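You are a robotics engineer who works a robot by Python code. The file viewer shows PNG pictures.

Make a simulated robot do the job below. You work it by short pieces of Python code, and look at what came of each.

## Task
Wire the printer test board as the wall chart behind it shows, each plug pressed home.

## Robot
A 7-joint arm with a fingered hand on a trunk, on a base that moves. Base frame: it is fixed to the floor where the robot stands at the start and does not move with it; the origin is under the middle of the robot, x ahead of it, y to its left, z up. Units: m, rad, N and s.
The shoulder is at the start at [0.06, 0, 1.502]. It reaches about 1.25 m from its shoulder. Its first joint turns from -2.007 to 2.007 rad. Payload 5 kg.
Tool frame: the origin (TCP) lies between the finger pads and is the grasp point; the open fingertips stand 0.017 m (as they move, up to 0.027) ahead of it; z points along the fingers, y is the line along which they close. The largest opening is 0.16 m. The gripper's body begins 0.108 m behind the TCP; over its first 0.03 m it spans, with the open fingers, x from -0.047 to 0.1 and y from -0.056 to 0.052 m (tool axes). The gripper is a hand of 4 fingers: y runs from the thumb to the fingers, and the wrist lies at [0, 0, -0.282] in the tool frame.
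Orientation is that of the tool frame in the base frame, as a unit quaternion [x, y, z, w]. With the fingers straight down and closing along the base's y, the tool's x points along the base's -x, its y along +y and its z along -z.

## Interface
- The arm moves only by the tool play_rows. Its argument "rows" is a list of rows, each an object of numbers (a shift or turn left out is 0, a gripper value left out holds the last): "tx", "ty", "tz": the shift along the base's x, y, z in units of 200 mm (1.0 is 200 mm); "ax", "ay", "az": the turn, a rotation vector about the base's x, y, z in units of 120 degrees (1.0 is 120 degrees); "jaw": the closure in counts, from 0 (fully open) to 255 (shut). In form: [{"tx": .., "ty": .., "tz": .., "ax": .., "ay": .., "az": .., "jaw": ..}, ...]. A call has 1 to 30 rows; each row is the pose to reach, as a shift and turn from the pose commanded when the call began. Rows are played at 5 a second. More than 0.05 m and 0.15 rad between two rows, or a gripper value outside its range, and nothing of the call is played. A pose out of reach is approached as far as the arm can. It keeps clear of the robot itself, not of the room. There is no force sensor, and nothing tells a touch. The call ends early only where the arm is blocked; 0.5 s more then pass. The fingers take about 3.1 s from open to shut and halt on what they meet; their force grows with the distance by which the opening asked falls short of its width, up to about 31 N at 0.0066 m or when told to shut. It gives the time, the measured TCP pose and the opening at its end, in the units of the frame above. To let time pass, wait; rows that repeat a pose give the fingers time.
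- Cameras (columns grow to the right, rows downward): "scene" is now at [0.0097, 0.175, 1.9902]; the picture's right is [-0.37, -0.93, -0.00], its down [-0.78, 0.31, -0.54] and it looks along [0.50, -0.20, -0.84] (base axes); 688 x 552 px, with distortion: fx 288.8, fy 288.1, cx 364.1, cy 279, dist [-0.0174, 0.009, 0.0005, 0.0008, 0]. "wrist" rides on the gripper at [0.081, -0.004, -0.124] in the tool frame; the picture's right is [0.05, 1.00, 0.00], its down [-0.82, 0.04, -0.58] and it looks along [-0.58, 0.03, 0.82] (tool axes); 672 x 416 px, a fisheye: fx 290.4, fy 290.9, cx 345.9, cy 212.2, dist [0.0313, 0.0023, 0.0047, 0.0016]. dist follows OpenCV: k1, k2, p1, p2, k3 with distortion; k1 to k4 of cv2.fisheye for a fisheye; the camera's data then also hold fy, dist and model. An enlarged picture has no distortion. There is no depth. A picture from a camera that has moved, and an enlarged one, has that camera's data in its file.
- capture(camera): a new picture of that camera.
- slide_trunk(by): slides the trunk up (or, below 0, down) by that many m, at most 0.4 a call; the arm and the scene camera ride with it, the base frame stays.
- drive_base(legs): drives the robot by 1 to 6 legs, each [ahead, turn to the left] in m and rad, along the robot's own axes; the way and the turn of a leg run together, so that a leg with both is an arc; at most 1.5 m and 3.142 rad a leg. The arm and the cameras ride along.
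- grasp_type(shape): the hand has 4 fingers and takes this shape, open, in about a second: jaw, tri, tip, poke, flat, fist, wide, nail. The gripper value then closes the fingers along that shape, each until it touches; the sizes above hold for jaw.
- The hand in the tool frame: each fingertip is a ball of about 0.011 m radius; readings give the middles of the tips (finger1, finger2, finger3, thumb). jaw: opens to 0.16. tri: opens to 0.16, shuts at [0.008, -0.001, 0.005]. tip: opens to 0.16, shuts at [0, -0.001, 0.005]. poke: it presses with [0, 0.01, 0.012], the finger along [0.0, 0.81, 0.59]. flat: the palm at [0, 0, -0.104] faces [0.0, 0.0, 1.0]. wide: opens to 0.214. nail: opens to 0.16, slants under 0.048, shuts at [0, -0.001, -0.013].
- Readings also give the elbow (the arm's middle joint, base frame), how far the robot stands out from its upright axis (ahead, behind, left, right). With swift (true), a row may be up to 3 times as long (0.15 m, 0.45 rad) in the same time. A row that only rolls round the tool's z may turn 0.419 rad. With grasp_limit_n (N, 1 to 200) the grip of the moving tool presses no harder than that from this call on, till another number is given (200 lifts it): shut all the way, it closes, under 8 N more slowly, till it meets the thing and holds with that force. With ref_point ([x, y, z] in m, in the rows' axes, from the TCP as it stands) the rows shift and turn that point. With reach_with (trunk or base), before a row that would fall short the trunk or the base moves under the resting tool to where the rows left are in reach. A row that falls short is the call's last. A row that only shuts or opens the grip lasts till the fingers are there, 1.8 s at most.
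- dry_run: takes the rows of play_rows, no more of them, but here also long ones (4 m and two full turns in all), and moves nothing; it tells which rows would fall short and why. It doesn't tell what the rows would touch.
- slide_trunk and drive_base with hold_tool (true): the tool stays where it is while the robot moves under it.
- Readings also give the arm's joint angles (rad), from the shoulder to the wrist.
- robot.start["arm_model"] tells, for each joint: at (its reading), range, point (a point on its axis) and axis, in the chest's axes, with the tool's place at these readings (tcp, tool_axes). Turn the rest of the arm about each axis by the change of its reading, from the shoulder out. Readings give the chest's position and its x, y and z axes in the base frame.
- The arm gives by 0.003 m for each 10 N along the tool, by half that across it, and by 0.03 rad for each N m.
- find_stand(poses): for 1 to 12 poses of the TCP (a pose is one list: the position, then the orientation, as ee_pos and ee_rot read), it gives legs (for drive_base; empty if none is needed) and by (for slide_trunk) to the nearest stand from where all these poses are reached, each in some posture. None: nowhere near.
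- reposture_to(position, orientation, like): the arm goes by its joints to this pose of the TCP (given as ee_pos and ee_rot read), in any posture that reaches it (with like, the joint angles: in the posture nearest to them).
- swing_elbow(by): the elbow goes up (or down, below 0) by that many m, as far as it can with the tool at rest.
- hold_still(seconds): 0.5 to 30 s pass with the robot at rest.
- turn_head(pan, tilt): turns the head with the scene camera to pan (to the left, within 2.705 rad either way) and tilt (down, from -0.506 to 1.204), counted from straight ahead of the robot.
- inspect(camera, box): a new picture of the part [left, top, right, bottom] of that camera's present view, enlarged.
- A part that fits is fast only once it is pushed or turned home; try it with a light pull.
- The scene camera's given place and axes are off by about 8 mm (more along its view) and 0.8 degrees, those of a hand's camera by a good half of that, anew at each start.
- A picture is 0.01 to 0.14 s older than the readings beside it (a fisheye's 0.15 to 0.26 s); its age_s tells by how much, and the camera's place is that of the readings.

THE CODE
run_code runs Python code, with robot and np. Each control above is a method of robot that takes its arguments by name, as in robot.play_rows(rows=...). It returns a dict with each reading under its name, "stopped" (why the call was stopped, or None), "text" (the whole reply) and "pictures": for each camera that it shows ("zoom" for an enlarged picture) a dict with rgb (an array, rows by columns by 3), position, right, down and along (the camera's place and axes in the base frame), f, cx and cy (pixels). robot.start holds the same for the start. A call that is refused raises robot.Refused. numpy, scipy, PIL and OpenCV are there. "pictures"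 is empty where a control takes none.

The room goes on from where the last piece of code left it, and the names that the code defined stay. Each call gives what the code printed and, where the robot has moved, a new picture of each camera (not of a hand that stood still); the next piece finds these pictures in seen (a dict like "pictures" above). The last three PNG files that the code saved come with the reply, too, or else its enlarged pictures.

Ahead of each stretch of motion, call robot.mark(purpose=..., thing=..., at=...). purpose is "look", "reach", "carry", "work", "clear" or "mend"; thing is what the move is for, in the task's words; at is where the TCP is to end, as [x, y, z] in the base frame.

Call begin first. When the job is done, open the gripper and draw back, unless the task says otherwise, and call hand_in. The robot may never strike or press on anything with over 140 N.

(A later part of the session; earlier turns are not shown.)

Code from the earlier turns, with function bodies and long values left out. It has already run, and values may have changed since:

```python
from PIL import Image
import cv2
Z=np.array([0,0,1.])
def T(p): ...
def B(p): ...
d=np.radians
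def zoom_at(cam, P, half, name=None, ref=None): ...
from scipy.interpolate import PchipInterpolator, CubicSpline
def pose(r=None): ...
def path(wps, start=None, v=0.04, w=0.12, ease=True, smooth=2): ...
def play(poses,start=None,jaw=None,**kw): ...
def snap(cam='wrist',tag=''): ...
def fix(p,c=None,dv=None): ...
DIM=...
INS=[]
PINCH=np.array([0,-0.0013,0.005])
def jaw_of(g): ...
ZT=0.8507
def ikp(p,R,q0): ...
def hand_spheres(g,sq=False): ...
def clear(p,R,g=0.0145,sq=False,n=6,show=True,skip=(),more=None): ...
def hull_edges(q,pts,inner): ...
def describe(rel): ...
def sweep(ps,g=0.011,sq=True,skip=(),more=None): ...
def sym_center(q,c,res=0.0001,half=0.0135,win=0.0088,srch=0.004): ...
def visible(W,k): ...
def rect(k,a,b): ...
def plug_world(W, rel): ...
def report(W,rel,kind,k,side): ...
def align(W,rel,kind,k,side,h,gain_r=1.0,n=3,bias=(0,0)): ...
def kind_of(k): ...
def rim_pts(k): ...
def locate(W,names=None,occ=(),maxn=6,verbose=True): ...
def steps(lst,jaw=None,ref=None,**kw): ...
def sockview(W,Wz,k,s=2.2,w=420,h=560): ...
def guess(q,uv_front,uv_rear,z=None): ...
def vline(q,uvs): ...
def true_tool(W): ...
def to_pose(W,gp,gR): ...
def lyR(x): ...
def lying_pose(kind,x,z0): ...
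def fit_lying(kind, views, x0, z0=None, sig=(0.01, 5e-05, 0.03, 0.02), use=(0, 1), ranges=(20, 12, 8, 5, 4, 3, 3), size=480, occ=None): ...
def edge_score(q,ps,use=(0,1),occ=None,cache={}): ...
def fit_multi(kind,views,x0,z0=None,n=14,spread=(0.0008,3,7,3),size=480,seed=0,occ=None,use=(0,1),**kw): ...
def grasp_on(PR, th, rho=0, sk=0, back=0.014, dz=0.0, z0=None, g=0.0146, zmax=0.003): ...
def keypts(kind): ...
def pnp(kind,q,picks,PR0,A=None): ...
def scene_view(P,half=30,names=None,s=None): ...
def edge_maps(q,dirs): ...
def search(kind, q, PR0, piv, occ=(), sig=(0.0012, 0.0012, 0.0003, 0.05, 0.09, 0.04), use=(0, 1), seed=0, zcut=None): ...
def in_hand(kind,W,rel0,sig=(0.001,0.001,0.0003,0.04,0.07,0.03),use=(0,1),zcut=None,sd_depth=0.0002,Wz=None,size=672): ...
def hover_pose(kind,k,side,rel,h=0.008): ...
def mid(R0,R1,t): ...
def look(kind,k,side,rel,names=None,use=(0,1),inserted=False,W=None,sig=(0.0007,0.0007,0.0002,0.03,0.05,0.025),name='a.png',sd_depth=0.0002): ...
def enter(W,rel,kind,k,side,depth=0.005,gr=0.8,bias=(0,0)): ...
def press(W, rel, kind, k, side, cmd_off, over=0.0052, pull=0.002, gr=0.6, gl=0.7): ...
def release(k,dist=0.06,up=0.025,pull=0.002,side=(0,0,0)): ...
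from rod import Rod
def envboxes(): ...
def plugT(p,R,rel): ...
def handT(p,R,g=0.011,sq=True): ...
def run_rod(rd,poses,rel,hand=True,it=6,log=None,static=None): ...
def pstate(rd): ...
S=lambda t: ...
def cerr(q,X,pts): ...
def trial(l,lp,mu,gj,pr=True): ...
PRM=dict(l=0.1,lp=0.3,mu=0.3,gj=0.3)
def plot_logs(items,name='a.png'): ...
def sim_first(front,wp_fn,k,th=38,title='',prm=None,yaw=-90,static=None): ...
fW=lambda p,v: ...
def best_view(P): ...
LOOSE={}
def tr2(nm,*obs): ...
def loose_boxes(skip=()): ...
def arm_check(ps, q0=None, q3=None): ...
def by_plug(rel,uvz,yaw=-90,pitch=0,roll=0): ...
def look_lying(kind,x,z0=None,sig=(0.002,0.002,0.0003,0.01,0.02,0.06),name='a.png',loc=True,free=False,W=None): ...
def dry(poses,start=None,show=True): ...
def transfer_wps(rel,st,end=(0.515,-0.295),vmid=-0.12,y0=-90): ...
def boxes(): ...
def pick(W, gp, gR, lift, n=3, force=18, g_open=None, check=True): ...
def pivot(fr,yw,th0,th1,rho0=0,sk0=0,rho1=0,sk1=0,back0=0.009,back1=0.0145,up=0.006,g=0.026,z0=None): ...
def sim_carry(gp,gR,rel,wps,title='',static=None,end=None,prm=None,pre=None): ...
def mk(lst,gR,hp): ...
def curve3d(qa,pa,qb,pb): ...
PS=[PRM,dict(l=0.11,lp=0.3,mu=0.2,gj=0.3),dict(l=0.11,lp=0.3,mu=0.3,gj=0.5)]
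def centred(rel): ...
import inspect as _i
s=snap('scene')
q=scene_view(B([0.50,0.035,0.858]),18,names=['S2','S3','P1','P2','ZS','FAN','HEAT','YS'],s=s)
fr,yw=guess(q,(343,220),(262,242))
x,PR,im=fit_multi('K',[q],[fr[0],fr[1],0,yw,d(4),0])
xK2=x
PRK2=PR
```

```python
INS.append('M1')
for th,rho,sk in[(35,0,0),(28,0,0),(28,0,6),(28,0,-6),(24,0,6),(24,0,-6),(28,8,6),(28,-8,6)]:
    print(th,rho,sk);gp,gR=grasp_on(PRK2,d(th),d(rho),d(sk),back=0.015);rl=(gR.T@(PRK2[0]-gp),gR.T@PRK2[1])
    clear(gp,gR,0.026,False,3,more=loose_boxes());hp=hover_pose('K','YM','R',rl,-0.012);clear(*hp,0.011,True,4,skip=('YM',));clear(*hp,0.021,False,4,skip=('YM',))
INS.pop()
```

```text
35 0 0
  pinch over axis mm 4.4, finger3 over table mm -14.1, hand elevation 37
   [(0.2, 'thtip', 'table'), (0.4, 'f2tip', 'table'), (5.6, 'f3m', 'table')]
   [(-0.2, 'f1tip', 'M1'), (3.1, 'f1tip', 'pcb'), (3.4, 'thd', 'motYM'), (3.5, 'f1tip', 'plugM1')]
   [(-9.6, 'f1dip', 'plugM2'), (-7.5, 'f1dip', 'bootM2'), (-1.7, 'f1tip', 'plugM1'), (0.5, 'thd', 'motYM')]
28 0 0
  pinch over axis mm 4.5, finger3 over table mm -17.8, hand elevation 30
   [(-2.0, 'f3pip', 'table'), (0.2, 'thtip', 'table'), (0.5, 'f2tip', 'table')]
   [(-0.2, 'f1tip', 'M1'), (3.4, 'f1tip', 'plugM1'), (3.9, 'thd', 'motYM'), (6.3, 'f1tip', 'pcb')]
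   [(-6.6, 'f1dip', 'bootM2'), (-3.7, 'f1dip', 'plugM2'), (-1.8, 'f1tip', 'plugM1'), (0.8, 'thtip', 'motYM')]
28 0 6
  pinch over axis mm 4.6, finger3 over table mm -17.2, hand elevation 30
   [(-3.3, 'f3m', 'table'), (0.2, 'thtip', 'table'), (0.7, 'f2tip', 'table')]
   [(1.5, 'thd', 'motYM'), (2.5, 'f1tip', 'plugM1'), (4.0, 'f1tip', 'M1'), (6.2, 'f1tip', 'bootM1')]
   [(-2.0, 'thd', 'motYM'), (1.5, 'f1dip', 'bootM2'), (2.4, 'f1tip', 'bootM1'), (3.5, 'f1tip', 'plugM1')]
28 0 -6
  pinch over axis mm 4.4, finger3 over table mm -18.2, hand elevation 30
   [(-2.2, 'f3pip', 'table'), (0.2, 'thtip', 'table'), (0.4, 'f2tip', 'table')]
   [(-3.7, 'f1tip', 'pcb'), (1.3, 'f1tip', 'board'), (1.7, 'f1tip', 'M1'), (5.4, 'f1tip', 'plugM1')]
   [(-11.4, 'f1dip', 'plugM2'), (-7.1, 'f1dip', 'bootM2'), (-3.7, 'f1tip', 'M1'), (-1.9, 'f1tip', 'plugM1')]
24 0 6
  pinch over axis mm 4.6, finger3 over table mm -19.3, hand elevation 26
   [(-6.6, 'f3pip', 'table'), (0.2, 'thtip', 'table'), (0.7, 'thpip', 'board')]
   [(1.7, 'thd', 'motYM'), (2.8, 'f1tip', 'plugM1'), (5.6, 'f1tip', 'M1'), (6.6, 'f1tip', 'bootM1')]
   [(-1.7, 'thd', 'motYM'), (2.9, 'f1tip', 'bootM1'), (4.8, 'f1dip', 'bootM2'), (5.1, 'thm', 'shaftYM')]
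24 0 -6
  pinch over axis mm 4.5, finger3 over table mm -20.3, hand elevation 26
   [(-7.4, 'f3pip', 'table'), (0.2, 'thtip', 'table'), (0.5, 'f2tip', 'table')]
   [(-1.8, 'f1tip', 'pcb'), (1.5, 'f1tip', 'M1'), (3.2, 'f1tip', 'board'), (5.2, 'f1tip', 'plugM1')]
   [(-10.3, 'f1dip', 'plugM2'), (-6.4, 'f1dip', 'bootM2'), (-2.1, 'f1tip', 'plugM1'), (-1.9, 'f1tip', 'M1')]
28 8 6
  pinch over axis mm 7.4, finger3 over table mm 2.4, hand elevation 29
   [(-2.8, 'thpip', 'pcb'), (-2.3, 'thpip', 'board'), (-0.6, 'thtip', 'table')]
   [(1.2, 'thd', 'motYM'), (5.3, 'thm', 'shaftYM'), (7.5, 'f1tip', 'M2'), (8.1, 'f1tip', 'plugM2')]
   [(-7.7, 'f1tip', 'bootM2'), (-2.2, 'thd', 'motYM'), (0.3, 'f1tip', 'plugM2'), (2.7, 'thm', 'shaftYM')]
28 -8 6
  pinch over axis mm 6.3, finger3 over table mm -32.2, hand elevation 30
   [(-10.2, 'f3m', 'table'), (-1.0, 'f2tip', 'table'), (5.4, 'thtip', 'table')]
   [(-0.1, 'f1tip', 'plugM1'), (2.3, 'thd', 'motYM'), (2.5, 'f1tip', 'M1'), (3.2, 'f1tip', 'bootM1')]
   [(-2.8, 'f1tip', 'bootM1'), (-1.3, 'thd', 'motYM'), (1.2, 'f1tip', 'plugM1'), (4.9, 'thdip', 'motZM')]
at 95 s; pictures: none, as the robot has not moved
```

```python
import io,contextlib
def quiet(f,*a,**k):
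    with contextlib.redirect_stdout(io.StringIO()): return f(*a,**k)
def best_grasp(PR,kind,k,ths,rhos,sks,back=0.0155,side='R',skip=(),extra=(),top=8,g=0.024):
    out=[];lb=loose_boxes(skip)
    for e in extra: INS.append(e)
    try:
        for th in ths:
            for rho in rhos:
                for sk in sks:
                    gp,gR=quiet(grasp_on,PR,d(th),d(rho),d(sk),back=back);rl=(gR.T@(PR[0]-gp),gR.T@PR[1]);c=rl[1].T@(PINCH-rl[0])
                    a=[o for o in clear(gp,gR,g,False,show=False,more=lb) if not(o[1] in('thtip','f2tip') and o[2]=='table')][0]
                    hp=hover_pose(kind,k,side,rl,-DIM[kind][3]);b=clear(*hp,0.011,True,show=False,skip=(k,))[0]
                    cc=clear(hp[0]+Z*0.002,hp[1],0.019,False,show=False,skip=(k,))[0]
                    out.append((round(min(a[0],b[0],cc[0]+1)-0.1*abs(sk)-0.1*abs(rho)-max(0,abs(c[2])*1000-4.6),1),th,rho,sk,round(c[2]*1000,1),a,b,cc))
    finally:
        for e in extra: INS.pop()
    out.sort(reverse=True)
    for o in out[:top]: print(o)
    return out
o=best_grasp(PRK2,'K','YM',[26,28,30,33,36],[-2,0,2,3,4],[0,2,4,6,8],extra=['M1'])
```

```text
(np.float64(0.0), 30, 2, 6, np.float64(5.3), (1.5, 'f3m', 'table'), (1.7, 'thd', 'motYM'), (0.6, 'thd', 'motYM'))
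(-0.1, 33, 0, 6, np.float64(4.5), (0.5, 'f3m', 'table'), (1.7, 'thd', 'motYM'), (-0.2, 'f1dip', 'bootM2'))
(np.float64(-0.5), 28, 2, 4, np.float64(5.3), (1.2, 'f3m', 'table'), (2.6, 'thd', 'motYM'), (-0.2, 'f1d', 'bootM2'))
(np.float64(-0.6), 33, 2, 6, np.float64(5.2), (4.1, 'f3m', 'table'), (1.5, 'thd', 'motYM'), (-0.2, 'f1d', 'bootM2'))
(-0.9, 36, 0, 8, np.float64(4.5), (2.4, 'f3m', 'table'), (-0.1, 'thdip', 'motYM'), (-0.7, 'thd', 'motYM'))
(-0.9, 30, 0, 4, np.float64(4.6), (-0.5, 'f3m', 'table'), (1.6, 'f1tip', 'M1'), (-1.3, 'f1dip', 'bootM2'))
(-1.1, 33, 0, 8, np.float64(4.6), (-0.3, 'f3m', 'table'), (0.6, 'thdip', 'motYM'), (-0.5, 'thd', 'motYM'))
(np.float64(-1.1), 30, 2, 8, np.float64(5.3), (0.8, 'f3m', 'table'), (1.0, 'thd', 'motYM'), (-0.4, 'thd', 'motYM'))
at 95 s; pictures: none, as the robot has not moved
```

```python
r=release('M1',dist=0.07,up=0.02,pull=0.0012)
W=snap();s=snap('scene')
z=zoom_at('scene',B([0.62,0.15,0.90]),60,'b.png',fix(s))
```

```text
t 97.2 stop None uvz [0.643  0.1536 0.9882] gap 0.0256 q [1.016, 1.426, 1.426, 2.218, -1.229, 0.894, -2.063] elbow [ 0.45 -0.4   1.32] chest z 1.2517
at 97 s; pictures: scene, wrist, b.png
```

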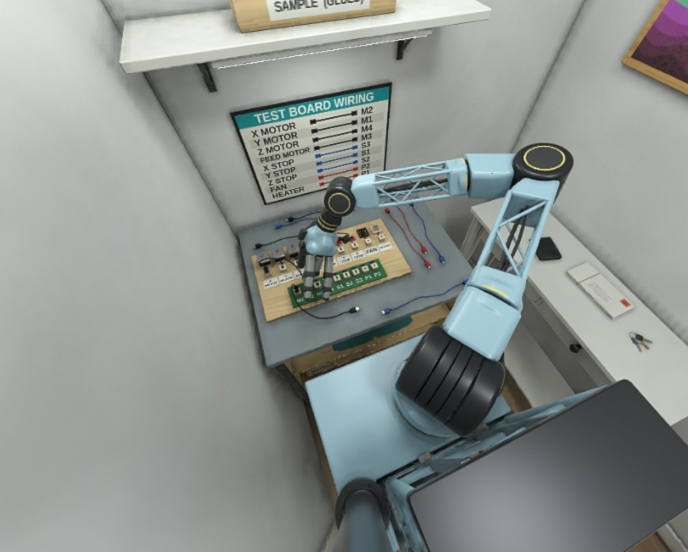

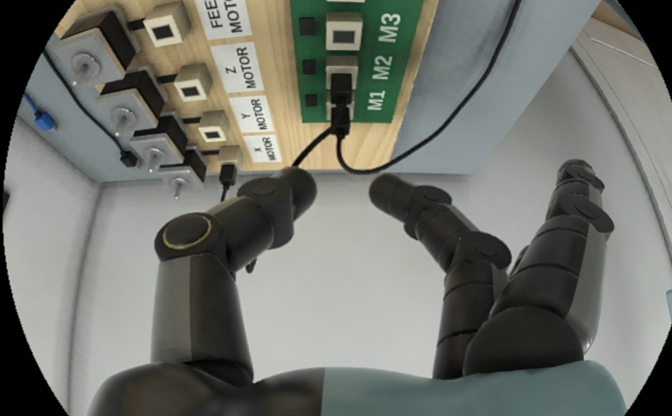

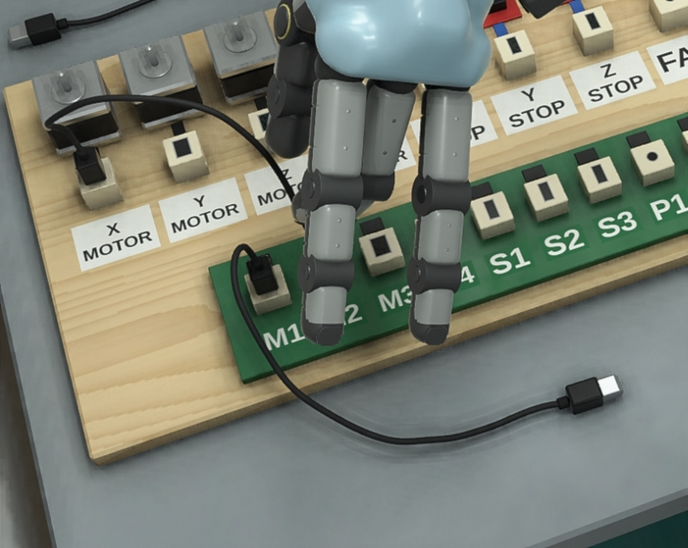

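```python
locate(W,['M3','FM','ZM','YM'])
im=cv2.resize(W['rgb'],None,fx=2,fy=2,interpolation=cv2.INTER_CUBIC);Image.fromarray(im).save('a.png')
```

```text
cam  M3:28/0.20 FM:26/0.02 ZM:22/0.08 YM:32/0.10 dv [ 0.33 -2.04  3.36 -0.1   1.28  1.5 ] sd [0.33 0.24 0.19]
at 97 s; pictures: a.png
```

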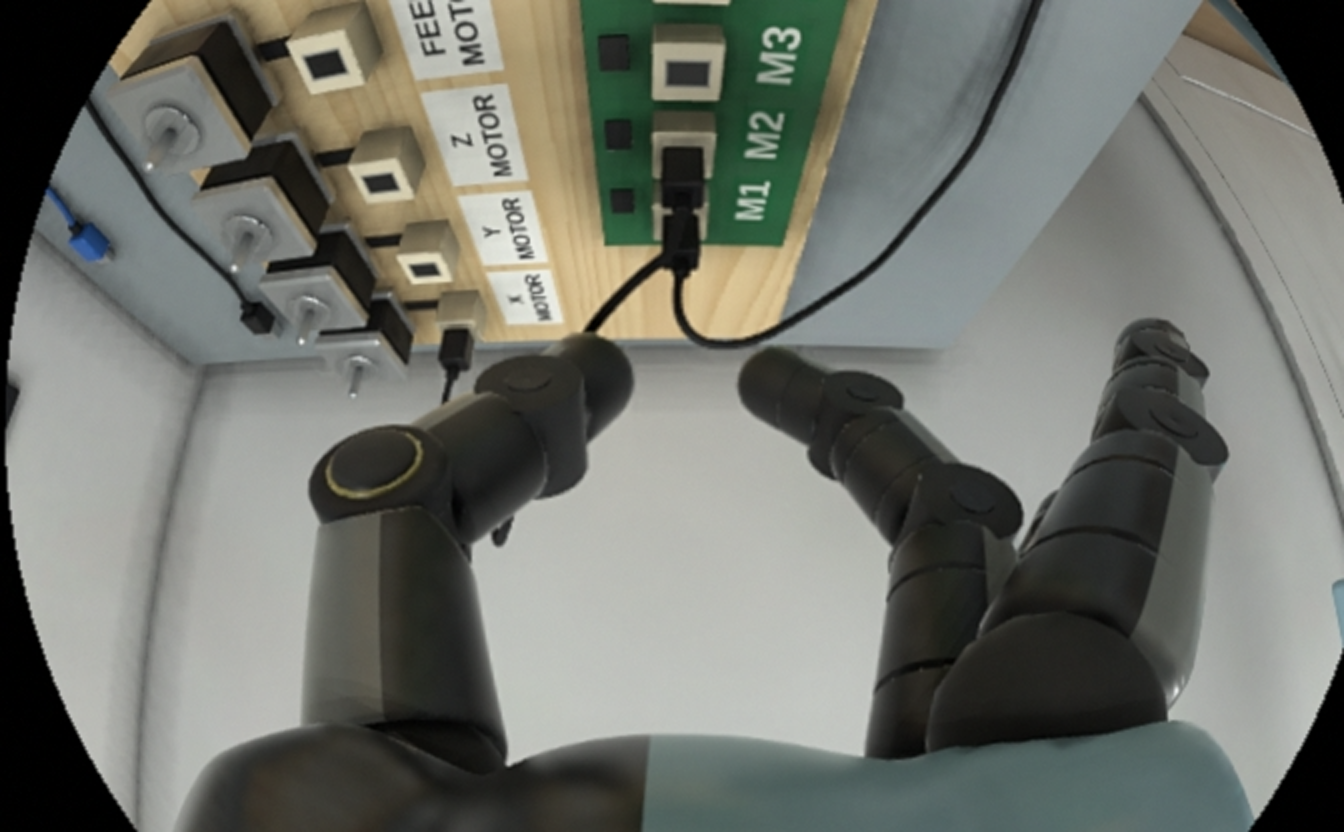

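```python
qs=fix(z);qw=fix(W,None,W['dv'])
pa=[(252,252),(238,252),(238,290),(260,340),(295,390),(340,422),(400,440),(460,432),(520,411)]
pb=np.array([(680,275),(681,315),(700,338),(735,343),(790,322),(870,268),(935,198),(985,125),(1020,50),(1036,0)])/2
C2=curve3d(qs,pa,qw,pb);print(np.round(C2,4))
def cab_clear(ps,C,g=0.024,sq=False,n=3,show=True):
    Cd=CubicSpline(np.arange(len(C)),C[:,:3])(np.linspace(0,len(C)-1,80));nm,c,rad=hand_spheres(g,sq);o=[]
    for i,(p,R) in enumerate(ps):
        X=T(p+c@R.T);D=np.linalg.norm(X[:,None]-Cd[None],axis=2)-rad[:,None]-0.002;a,b=np.unravel_index(D.argmin(),D.shape);o.append((round(D.min()*1000,1),i,nm[a],np.round(Cd[b],3).tolist()))
    if show: print('  cable',sorted(o)[:n])
    return o
gp,gR=grasp_on(PRK2,d(31),d(1.5),d(6),back=0.0155)
cab_clear([(gp,gR)],C2[:7])
print(T(gp),T(gp-gR[:,2]*0.282))
```

```text
[[0.6419 0.197  0.9219 0.0515]
 [0.6349 0.204  0.9369 0.0007]
 [0.6124 0.2107 0.9338 0.0765]
 [0.585  0.2083 0.9195 0.3862]
 [0.5569 0.1991 0.9012 0.4384]
 [0.5361 0.181  0.8847 0.2086]
 [0.5195 0.1522 0.8698 0.2526]
 [0.5145 0.1176 0.8624 0.1172]
 [0.5162 0.085  0.8623 5.3884]]
  pinch over axis mm 5.0, finger3 over table mm -12.0, hand elevation 33
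  cable [(np.float64(2.0), 0, 'body', [0.571, 0.205, 0.911])]
[0.5107 0.0499 0.8661] [0.547  0.2843 1.0187]
at 97 s; pictures: none, as the robot has not moved
```

```python
st=pose();hv=(gp+Z*0.013,gR)
wps=[(B([0.58,0.075,0.975]),mid(st[1],gR,0.45)),(B([0.52,0.05,0.92]),mid(st[1],gR,0.9)),hv]
ps=path(wps,st);ps+=[ps[-1]];sweep(ps,0.026,False,more=loose_boxes());cab_clear(ps,C2[:7]);arm_check(ps);print(len(ps))
if dry(ps,st):
    robot.mark(purpose='reach',thing='free plug of the Y MOTOR lead',at=list(gp))
    play(ps,st,jaw_of(0.026))
    W,x,PR=look_lying('K',xK2,sig=(0.0015,0.0015,0.0005,0.04,0.06,0.04),loc=False)
```

```text
min clearance [((12.5, 'f3dip', 'table'), 14), ((12.5, 'f3dip', 'table'), 15), ((20.9, 'f3dip', 'table'), 13)]
  cable [(np.float64(10.3), 14, 'body', [0.575, 0.206, 0.913]), (np.float64(10.3), 15, 'body', [0.575, 0.206, 0.913]), (np.float64(22.2), 13, 'body', [0.584, 0.208, 0.919])]
  wrist max z near shelf None max u 0.653 max v 0.284
16
t 100.7 stop None uvz [0.5079 0.0504 0.8787] gap 0.0243 q [0.096, 1.265, 0.784, 2.152, -1.262, 1.655, -1.192] elbow [ 0.64 -0.02  1.37] chest z 1.2506
 err mm [-2.8  0.5 -0.4] rot [-0.0015 -0.003   0.0042]
search 0.74 (next -) [ -1.7   0.6   0.  -12.6 -31.7  -1.7]
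search 0.75 (next -) [-0.   0.  -0.2 -3.4  0.7 -0.4]
plug front [0.5099 0.0319 0.8575] yaw,pitch,roll [-92.5  -0.1   0.1] lift mm -0.4
at 101 s; pictures: scene, wrist, a.png
```

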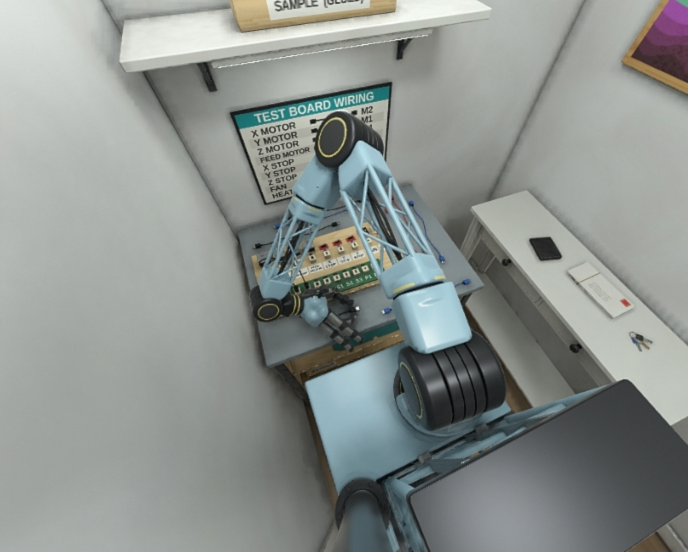

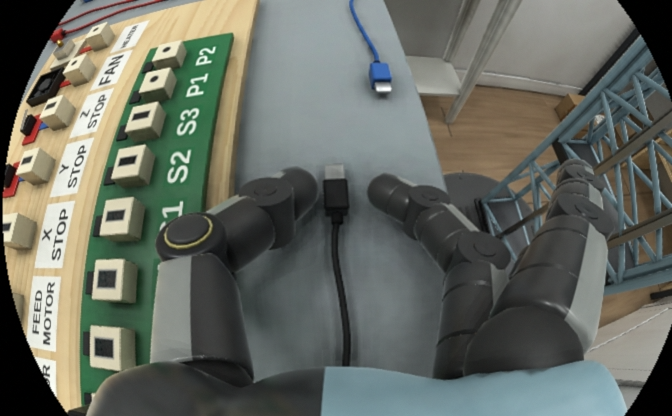

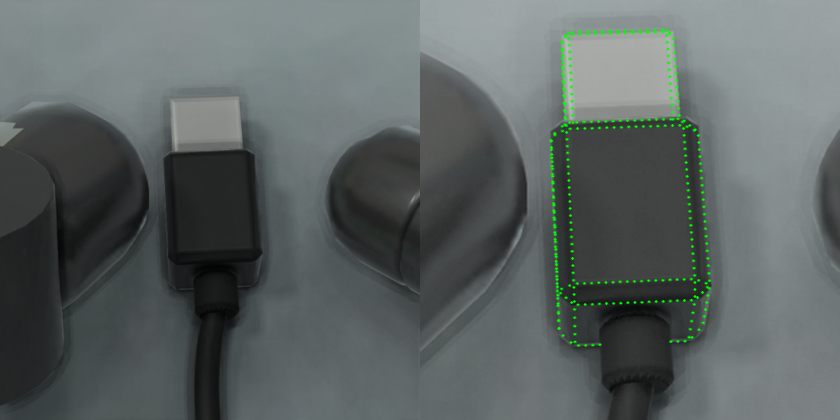

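```python
W,x,PR=look_lying('K',x,sig=(0.001,0.001,0.0005,0.03,0.04,0.04),W=W,loc=True)
gp,gR=grasp_on(PR,d(31),d(1.5),d(6),back=0.0155);rel=(gR.T@(PR[0]-gp),gR.T@PR[1]);describe(rel)
hp=hover_pose('K','YM','R',rel,0.012);print(T(hp[0]))
wps=mk([(0.515,0.052,0.905,0.03),(0.585,0.06,0.985,0.35),(0.69,0.10,1.02,0.8),(0.752,0.165,0.995,1)],gR,hp)+[hp]
lift=path(wps,(gp,gR));lift+=[lift[-1]];sweep(lift,0.011,True,more=loose_boxes());arm_check(lift);print(len(lift),dry(lift))
```

```text
cam  M3:22/0.17 M4:29/0.09 S1:25/0.05 S2:30/0.10 S3:30/0.06 P1:22/0.13 dv [-0.57 -1.83 -0.29 -1.08 -1.78  1.2 ] sd [0.24 0.27 0.23]
search 0.74 (next -) [ 1.5 -0.8 -0.3  0.6  4.5  0.3]
search 0.74 (next -) [-0.  -0.   0.   0.7  1.2 -0.7]
plug front [0.5107 0.0306 0.8587] yaw,pitch,roll [-92.5   0.2   0.1] lift mm 0.9
  pinch over axis mm 4.9, finger3 over table mm -11.0, hand elevation 31
 theta 31.2 rho 1.5 skew 6.0  pinch in plug mm [-15.6   0.3   4.9] tip in tool [ 9.62 -3.93 30.42]
[0.7571 0.211  0.9312]
  min clearance [((2.2, 'f3tip', 'table'), 0), ((8.3, 'f1tip', 'bootM1'), 17), ((8.3, 'f1tip', 'bootM1'), 18)]
  wrist max z near shelf 1.283 max u 0.786 max v 0.286
19 True
at 101 s; pictures: scene, wrist, a.png
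```

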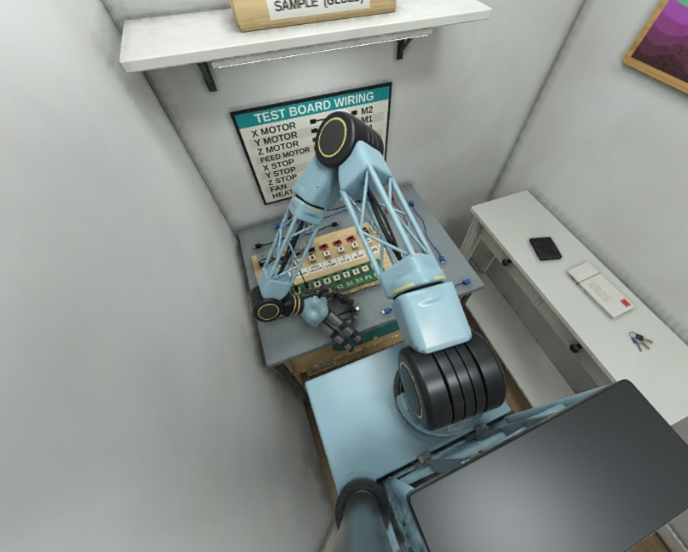

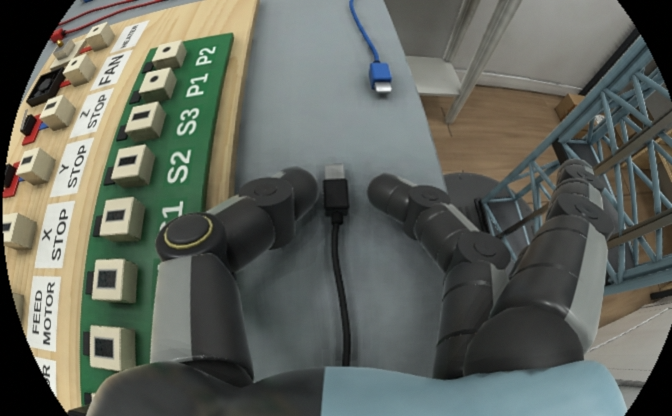

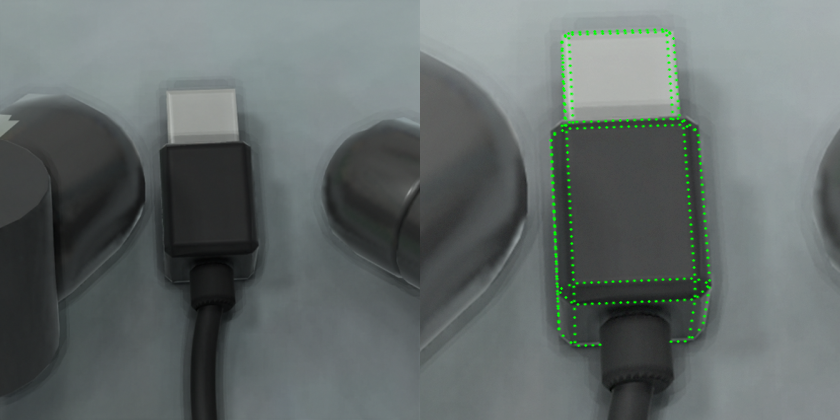

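```python
gp,gR=grasp_on(PR,d(31),d(1.0),d(6),back=0.0155);rel=(gR.T@(PR[0]-gp),gR.T@PR[1])
hp=hover_pose('K','YM','R',rel,0.012)
wps=mk([(0.515,0.052,0.905,0.03),(0.585,0.06,0.985,0.35),(0.69,0.10,1.02,0.8),(0.752,0.16,1.0,1)],gR,hp)
lift=path(wps,(gp,gR));lift+=[lift[-1]]
robot.mark(purpose='carry',thing='Y MOTOR lead plug',at=list(hp[0]))
r=pick(W,gp,gR,lift)
W,rel=look('K','YM','R',centred(rel),names=['ZM','FM','M3','M4','YM'],sig=(0.001,0.001,0.0003,0.04,0.07,0.04))
z=zoom_at('scene',B([0.70,0.19,0.95]),60,'b.png')
```

```text
pinch over axis mm 4.7, finger3 over table mm -12.3, hand elevation 31
t 106.1 stop None uvz [0.7546 0.1591 1.0004] gap 0.0106 q [0.869, 1.454, 1.454, 1.897, -1.079, 1.038, -2.255] elbow [ 0.51 -0.35  1.31] chest z 1.2511
 err mm [ 2.6 -0.9  0.4] rot [-0.0043 -0.0018  0.0088]
search 0.67 (next -) [ -2.2   1.   -0.1  -2.7 -11.3 -31.5]
d [ 0.03 -0.04 -0.03 -0.87  0.5  -0.75] depth -0.04 rms 0.49 n 211
 theta 31.8 rho 0.8 skew 4.1  pinch in plug mm [-13.8   0.1   5.6] tip in tool [ 8.42 -3.13 29.19]
cam  ZM:28/0.13 M3:18/0.12 M4:23/0.04 YM:23/0.06 dv [ 0.25  0.15  0.25 -1.   -0.27  1.07] sd [0.39 0.32 0.19]
tip - socket mm [ -4.22 -51.45  82.94] front [ -3.86 -51.29  94.76] rot err deg [-0.78  1.79  0.61]
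at 106 s; pictures: scene, wrist, a.png, b.png
```

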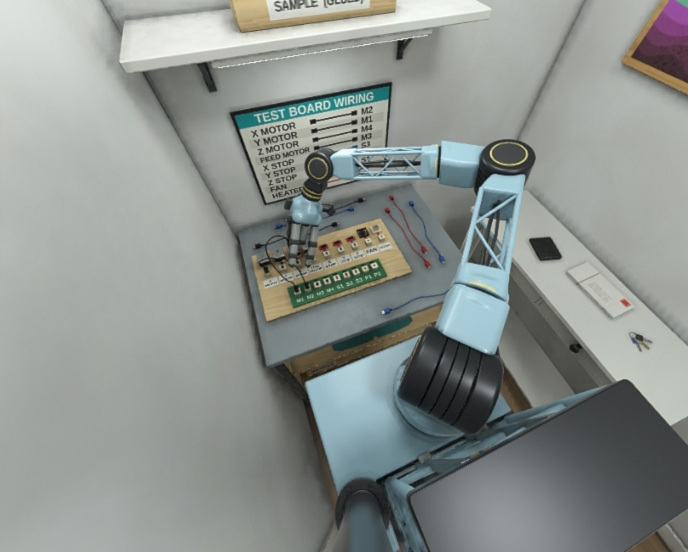

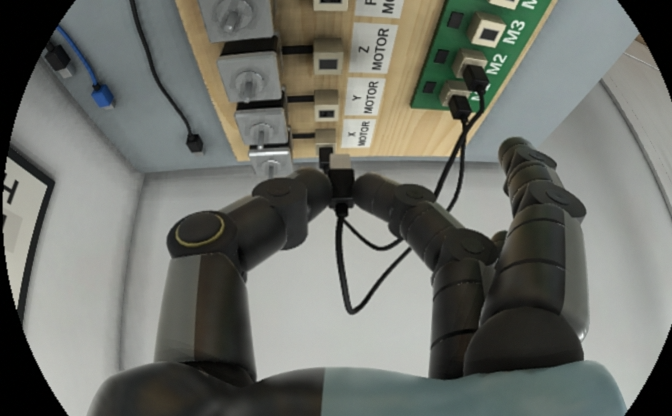

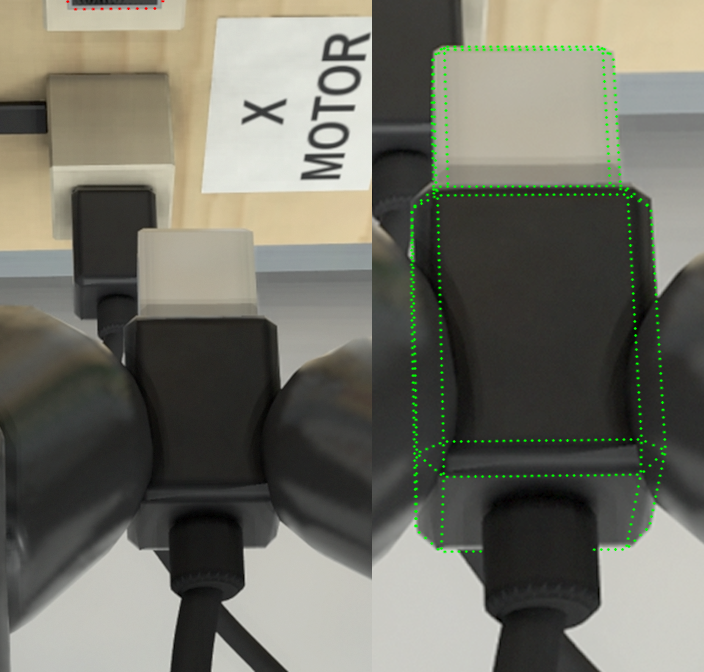

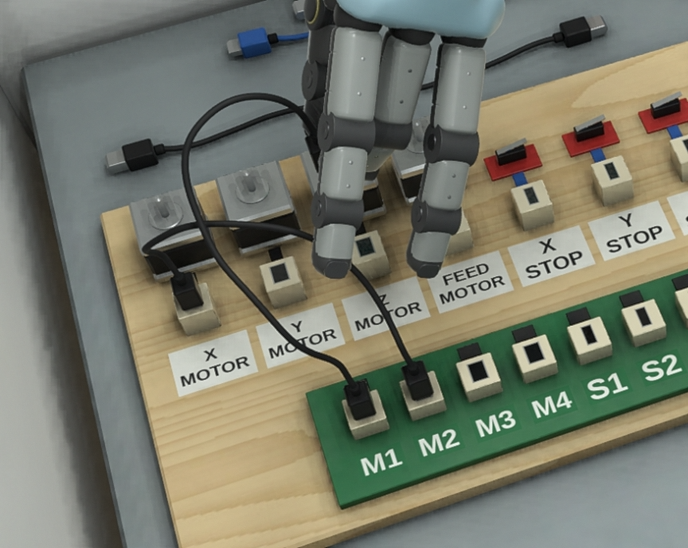

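```python
hm=hover_pose('K','YM','R',rel,-0.0118);clear(*hm,0.011,True,4,skip=('YM',));clear(hm[0]+Z*0.002,hm[1],0.019,False,4,skip=('YM',))
st=true_tool(W);hp=hover_pose('K','YM','R',rel,0.008)
ps=path([(hp[0]+B([0,-0.012,0.028]),hp[1]),hp],st,v=0.03);ps+=[ps[-1]];sweep(ps,0.011,True)
if dry(ps,st):
    play(ps,st,255,grasp_limit_n=18)
    W,rel=look('K','YM','R',rel,names=['ZM','FM','M3','M4','YM'])
```

```text
[(0.4, 'f1tip', 'M1'), (1.4, 'thd', 'motYM'), (2.8, 'f1tip', 'plugM1'), (6.7, 'f1tip', 'bootM1')]
   [(-4.1, 'f1dip', 'bootM2'), (0.1, 'thd', 'motYM'), (0.4, 'f1tip', 'plugM2'), (2.4, 'f1tip', 'plugM1')]
  min clearance [((3.7, 'f1tip', 'plugM1'), 5), ((3.7, 'f1tip', 'plugM1'), 6), ((7.1, 'f1tip', 'plugM1'), 4)]
t 108.2 stop None uvz [0.7549 0.2122 0.9266] gap 0.0094 q [0.78, 1.511, 1.349, 1.894, -1.201, 0.897, -2.185] elbow [ 0.54 -0.32  1.27] chest z 1.2497
 err mm [-1.8  1.9  1.3] rot [ 0.0015  0.0043 -0.0049]
search 0.69 (next -) [ 0.1  0.1 -0.1  5.2  2.   2.5]
d [-0.03 -0.06  0.04 -7.87 -1.36 -0.46] depth 0.05 rms 0.42 n 190
 theta 31.7 rho 0.7 skew 4.3  pinch in plug mm [-13.8   0.1   5.5] tip in tool [ 8.46 -3.11 29.21]
cam  ZM:25/0.11 M3:24/0.12 M4:15/0.02 YM:28/0.06 dv [-0.53  0.73  0.63 -0.59 -0.86  0.85] sd [0.25 0.19 0.14]
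tip - socket mm [-2.17  0.33  9.38] front [-2.14  0.32 21.21] rot err deg [ 0.04  0.1  -0.14]
at 111 s; pictures: scene, wrist, a.png
```

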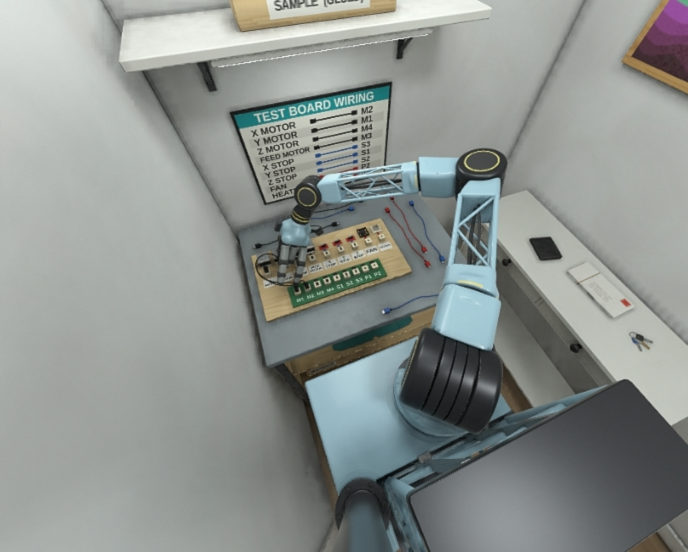

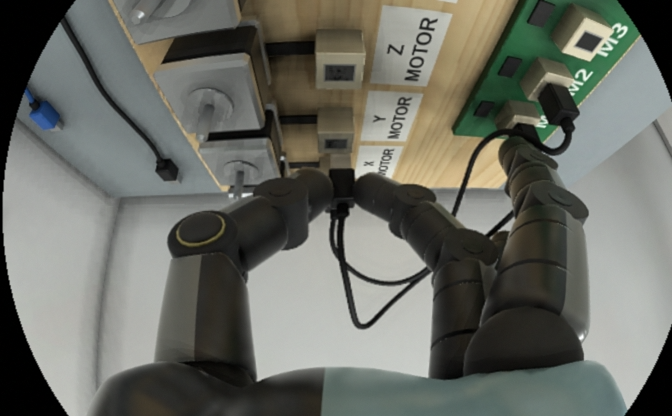

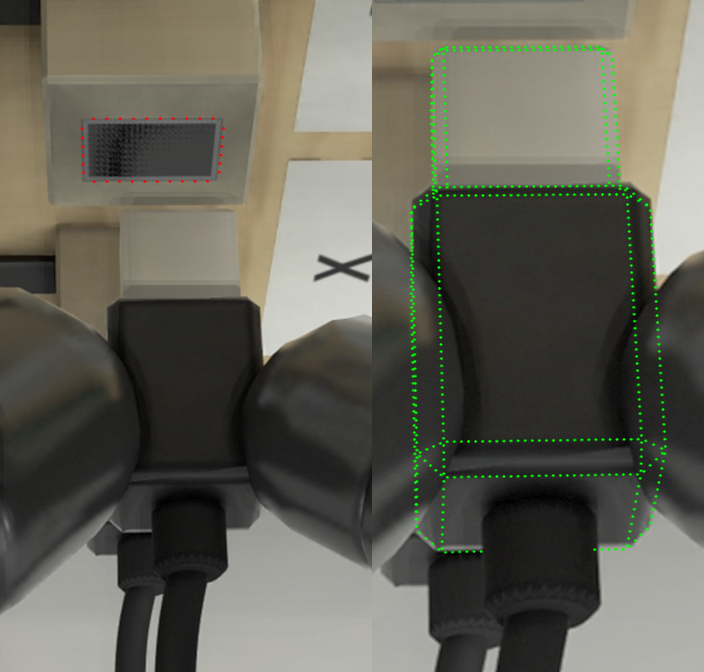

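```python
def settle_to(W,rel,kind,k,side,h=0.0025,g=0.9,gr=0.8,**kw):
    e,er,tip=quiet(report,W,rel,kind,k,side);P,R=true_tool(W);a,b=-e[:2]*g;dz=h-e[2];rr=tuple(-er*gr)
    return steps([(a*0.7,b*0.7,dz*0.5,*rr),(a,b,dz,*rr),(a,b,dz,*rr)],ref=tip-P,**kw)
robot.mark(purpose='work',thing='Y MOTOR plug',at=list(hm[0]))
settle_to(W,rel,'K','YM','R')
W,rel=look('K','YM','R',rel,names=['ZM','FM','M3','M4','YM']);print(W['rd']['fingertips'])
```

```text
t 112.2 stop None uvz [0.7581 0.2105 0.9187] gap 0.0099 q [0.778, 1.527, 1.347, 1.883, -1.213, 0.901, -2.19] elbow [ 0.54 -0.32  1.26] chest z 1.2484
search 0.70 (next -) [-0.   0.4  0.   5.6  1.2 -5.3]
d [-0.05  0.03  0.09  0.68 -1.34  1.16] depth 0.11 rms 0.53 n 206
 theta 31.7 rho 1.1 skew 4.0  pinch in plug mm [-13.9   0.5   5.6] tip in tool [ 8.44 -2.63 29.32]
cam  ZM:28/0.11 M3:14/0.02 YM:22/0.02 dv [ 0.58 -0.59 -0.83  0.27  1.15 -0.5 ] sd [0.25 0.22 0.16]
tip - socket mm [1.03 0.27 1.37] front [ 1.09  0.26 13.2 ] rot err deg [ 0.01  0.26 -0.49]
[[0.0304, 0.0945, 0.0052], [-0.0004, 0.0154, 0.0062], [-0.0308, 0.1078, -0.0007], [-0.0001, -0.0171, 0.0039]]
at 112 s; pictures: scene, wrist, a.png
```

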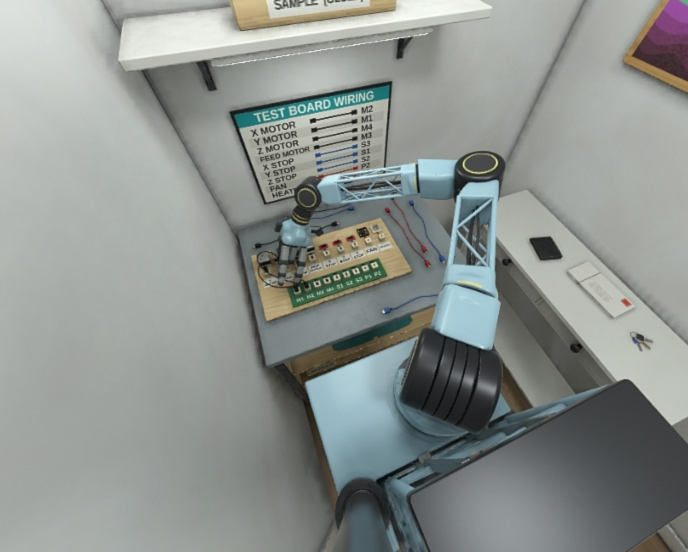

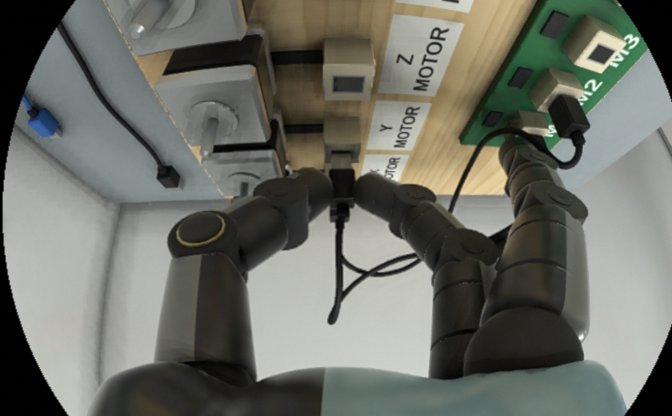

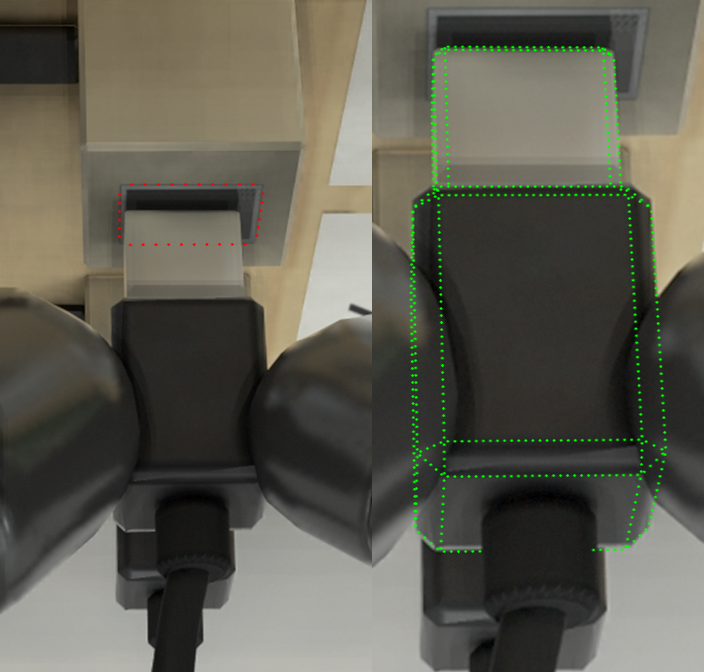

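```python
r=enter(W,rel,'K','YM','R',bias=(0.0003,0))
W,rel2=look('K','YM','R',rel,names=['ZM','FM','M3','M4'],inserted=True);report(W,rel,'K','YM','R');print(W['rd']['fingertips'])
```

```text
tip - socket mm [1.03 0.27 1.37] front [ 1.09  0.26 13.2 ] rot err deg [ 0.01  0.26 -0.49]
t 113.7 stop None uvz [0.7568 0.2101 0.9115] gap 0.0099 q [0.778, 1.532, 1.339, 1.878, -1.213, 0.899, -2.204] elbow [ 0.54 -0.32  1.26] chest z 1.2484
search 0.77 (next -) [ -0.3  -0.1   0.1   8.  -18.8   4.1]
d [-0.05  0.06  0.1  -6.39 -1.06  5.99] depth 0.11 rms 0.31 n 110
 theta 32.9 rho 1.2 skew 4.6  pinch in plug mm [-13.7   0.5   5.9] tip in tool [ 8.57 -2.92 29.2 ]
cam  ZM:29/0.09 M3:20/0.04 dv [ 1.22  1.03  0.14 -1.08 -0.09  0.48] sd [0.26 0.24 0.25]
tip - socket mm [ 0.29 -1.25 -4.87] front [ 0.24 -1.03  6.96] rot err deg [-1.06 -0.22 -0.09]
tip - socket mm [-0.01 -1.08 -4.89] front [ 0.06 -1.09  6.94] rot err deg [ 0.08  0.35 -0.  ]
[[0.0295, 0.0932, 0.0044], [0.0001, 0.0152, 0.0061], [-0.0308, 0.1078, -0.0007], [-0.0001, -0.0171, 0.0039]]
at 114 s; pictures: scene, wrist, a.png
```

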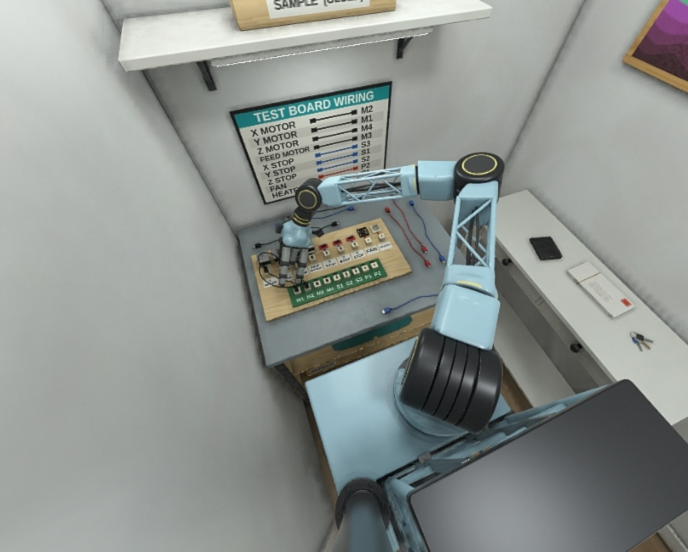

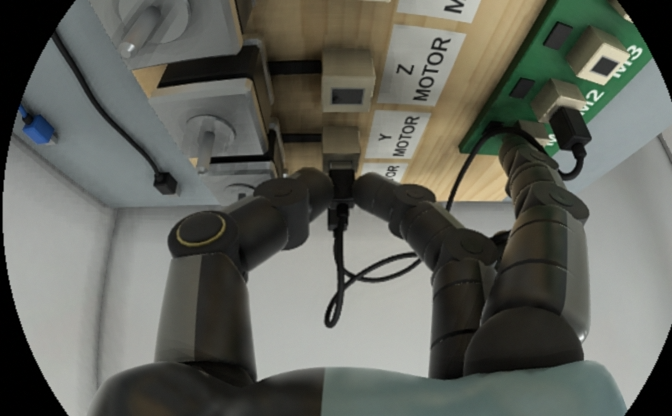

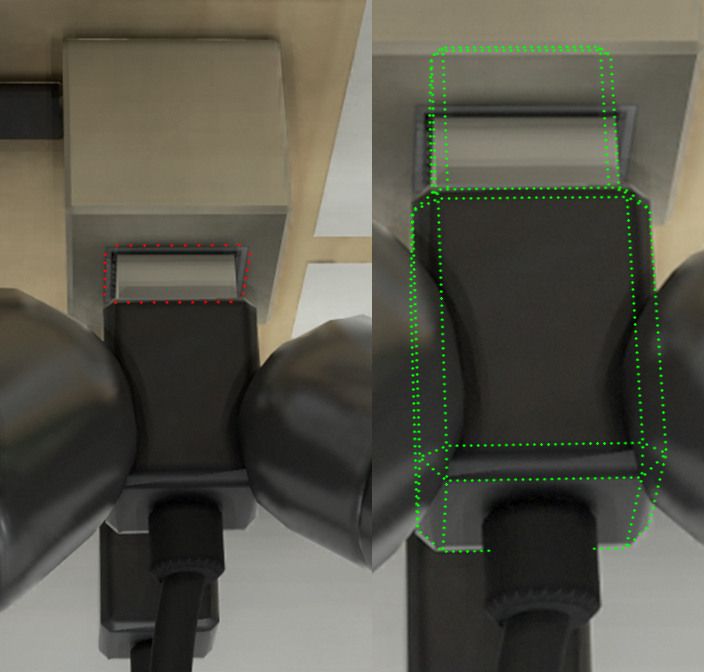

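```python
r=press(W,rel2,'K','YM','R',0.0003)
W,rel3=look('K','YM','R',rel2,names=['ZM','FM','M3','M4'],inserted=True);print(W['rd']['fingertips'])
```

```text
tip - socket mm [ 0.29 -1.25 -4.87] front [ 0.24 -1.03  6.96] rot err deg [-1.06 -0.22 -0.09]
t 115.6 stop None uvz [0.7581 0.2096 0.9043] gap 0.0105 q [0.778, 1.539, 1.33, 1.874, -1.213, 0.888, -2.215] elbow [ 0.53 -0.32  1.25] chest z 1.2483
search 0.72 (next -) [ -0.    0.3  -0.3  19.9 -35.8  -5. ]
d [ 0.06  0.04 -0.17 -2.23 -4.13  8.31] depth -0.17 rms 0.41 n 104
 theta 35.2 rho 2.4 skew 4.7  pinch in plug mm [-13.5   0.8   5.5] tip in tool [ 9.74 -2.71 28.4 ]
cam  ZM:25/0.08 M3:22/0.05 dv [-0.24  0.51  0.69 -0.73 -1.46  1.26] sd [0.25 0.24 0.25]
tip - socket mm [  0.41  -2.1  -11.37] front [ 0.34 -1.48  0.44] rot err deg [-2.96 -0.35 -1.05]
[[0.0305, 0.0951, 0.0043], [0.0001, 0.0152, 0.0061], [-0.0308, 0.1078, -0.0007], [0.0006, -0.0159, 0.0039]]
at 116 s; pictures: scene, wrist, a.png
```

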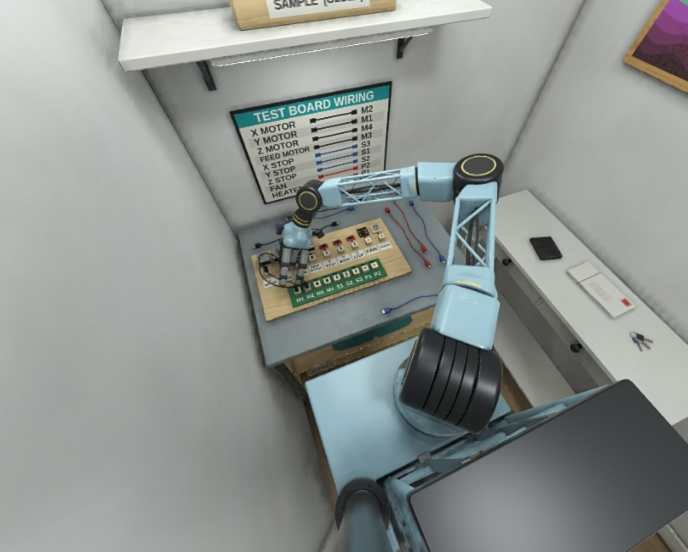

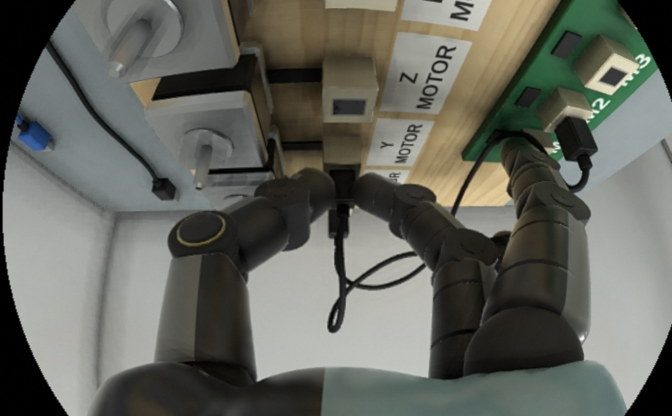

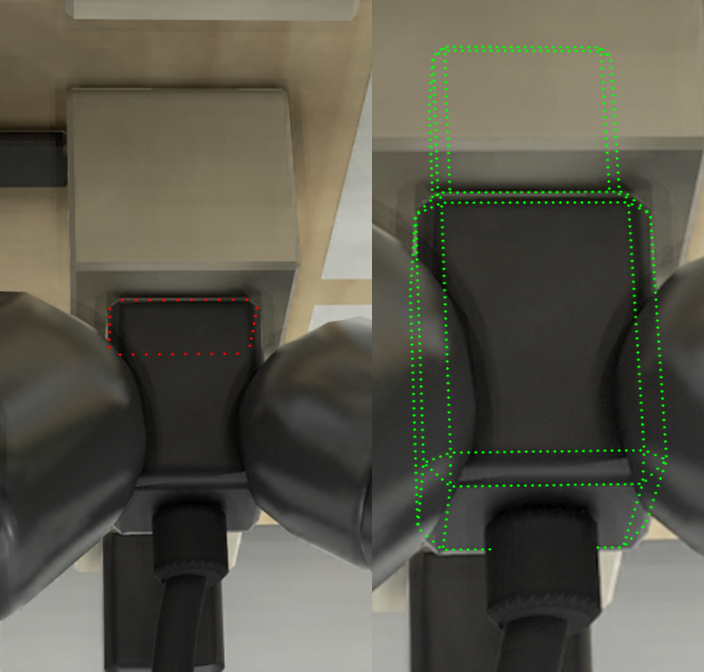

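```python
print({k:(v[0],np.round(v[1],3)) for k,v in LOOSE.items()})
print({k:np.round(np.r_[v[0],v[1]],3).tolist() for k,v in boxes().items() if k[:2] in('sw','fa','he','no') or 'lev' in k})
PRn=lying_pose('K',LOOSE['K1R'][1],ZT);out=[]
for th in(80,85,90,95):
  for rho in(2,4,6):
    for sk in(-14,-11,-8,0,8,11,14):
        gp,gR=quiet(grasp_on,PRn,d(th),d(rho),d(sk),back=0.010)
        a=[o for o in clear(gp,gR,0.026,False,show=False,more=loose_boxes(('K1R',))) if not(o[1] in('thtip','f2tip') and o[2]=='table')]
        b=[o for o in clear(gp+Z*0.004,gR,0.011,True,show=False) if o[2].startswith('sw') or o[2].startswith('lev')]
        out.append((min(a[0][0],b[0][0]+6),th,rho,sk,a[0],b[0]))
out.sort(reverse=True)
for o in out[:12]: print(o)
```

```text
{'K1R': ('K', array([ 0.909, -0.04 , -0.   , -1.587, -0.   ,  0.   ])), 'K1L': ('K', array([ 0.914,  0.296,  0.   ,  1.561, -0.   , -0.   ])), 'B1R': ('B', array([ 0.966, -0.137,  0.   , -1.638, -0.   ,  0.   ])), 'B1L': ('B', array([ 0.987,  0.198,  0.   ,  1.52 ,  0.   , -0.   ])), 'K3R': ('K', array([ 1.002, -0.195,  0.   , -1.588, -0.   , -0.   ])), 'K3L': ('K', array([ 1.006,  0.141, -0.   ,  1.554,  0.   ,  0.   ])), 'B0L': ('B', array([ 0.466, -0.055,  0.   ,  1.566, -0.   ,  0.   ])), 'B0R': ('B', array([ 0.462, -0.39 ,  0.   , -1.588, -0.   , -0.   ])), 'B2N': ('B', array([ 0.576, -0.35 ,  0.   ,  3.026,  0.   , -0.   ])), 'B2F': ('B', array([ 0.91 , -0.384,  0.   , -0.1  , -0.   , -0.   ])), 'R1N': ('R', array([ 0.576, -0.289, -0.   ,  3.194,  0.   , -0.   ])), 'R1F': ('R', array([ 0.91 , -0.267, -0.   ,  0.067, -0.   , -0.   ])), 'R2N': ('R', array([ 0.641, -0.31 ,  0.   ,  3.103,  0.   ,  0.   ])), 'R2F': ('R', array([ 0.977, -0.32 , -0.   , -0.03 , -0.   , -0.   ]))}
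{'swXS': [0.796, 0.033, 0.8, 0.816, 0.069, 0.87], 'leverXS': [0.802, 0.038, 0.8, 0.812, 0.062, 0.883], 'swYS': [0.796, -0.023, 0.8, 0.816, 0.013, 0.87], 'leverYS': [0.802, -0.018, 0.8, 0.812, 0.006, 0.883], 'swZS': [0.795, -0.079, 0.8, 0.815, -0.043, 0.87], 'leverZS': [0.801, -0.074, 0.8, 0.811, -0.05, 0.883], 'fan': [0.79, -0.138, 0.8, 0.832, -0.096, 0.879], 'heat': [0.793, -0.192, 0.8, 0.83, -0.154, 0.871], 'heat2': [0.802, -0.185, 0.8, 0.82, -0.162, 0.883], 'nozzle': [0.808, -0.176, 0.8, 0.814, -0.17, 0.891]}
(7.0, 95, 6, 14, (8.4, 'f3tip', 'leverXS'), (1.0, 'f1tip', 'swZS'))
(6.6, 85, 6, 11, (6.6, 'f3tip', 'leverXS'), (0.6, 'f1tip', 'leverZS'))
(5.7, 90, 6, 11, (9.1, 'f2d', 'board'), (-0.3, 'f1tip', 'swZS'))
(5.5, 90, 6, 14, (5.5, 'f3tip', 'leverXS'), (2.6, 'f1tip', 'swZS'))
(4.5, 95, 4, 14, (4.5, 'f3tip', 'leverXS'), (-0.7, 'f1tip', 'swZS'))
(4.0, 85, 4, 11, (4.0, 'f3tip', 'leverXS'), (-1.5, 'f1tip', 'swZS'))
(3.9, 80, 6, 11, (3.9, 'f3tip', 'leverXS'), (-0.4, 'f3tip', 'swYS'))
(3.5, 95, 6, 11, (9.0, 'f2d', 'board'), (-2.5, 'f1tip', 'swZS'))
(2.5, 85, 6, 14, (2.5, 'f3tip', 'leverXS'), (3.5, 'f3tip', 'swXS'))
(2.3, 90, 4, 11, (6.5, 'f3tip', 'leverXS'), (-3.7, 'f1tip', 'swZS'))
(1.8, 80, 4, 11, (1.8, 'f3tip', 'leverXS'), (-1.4, 'f3tip', 'swYS'))
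(1.7000000000000002, 80, 6, 8, (9.0, 'f2d', 'board'), (-4.3, 'f3tip', 'swYS'))
at 116 s; pictures: none, as the robot has not moved
```

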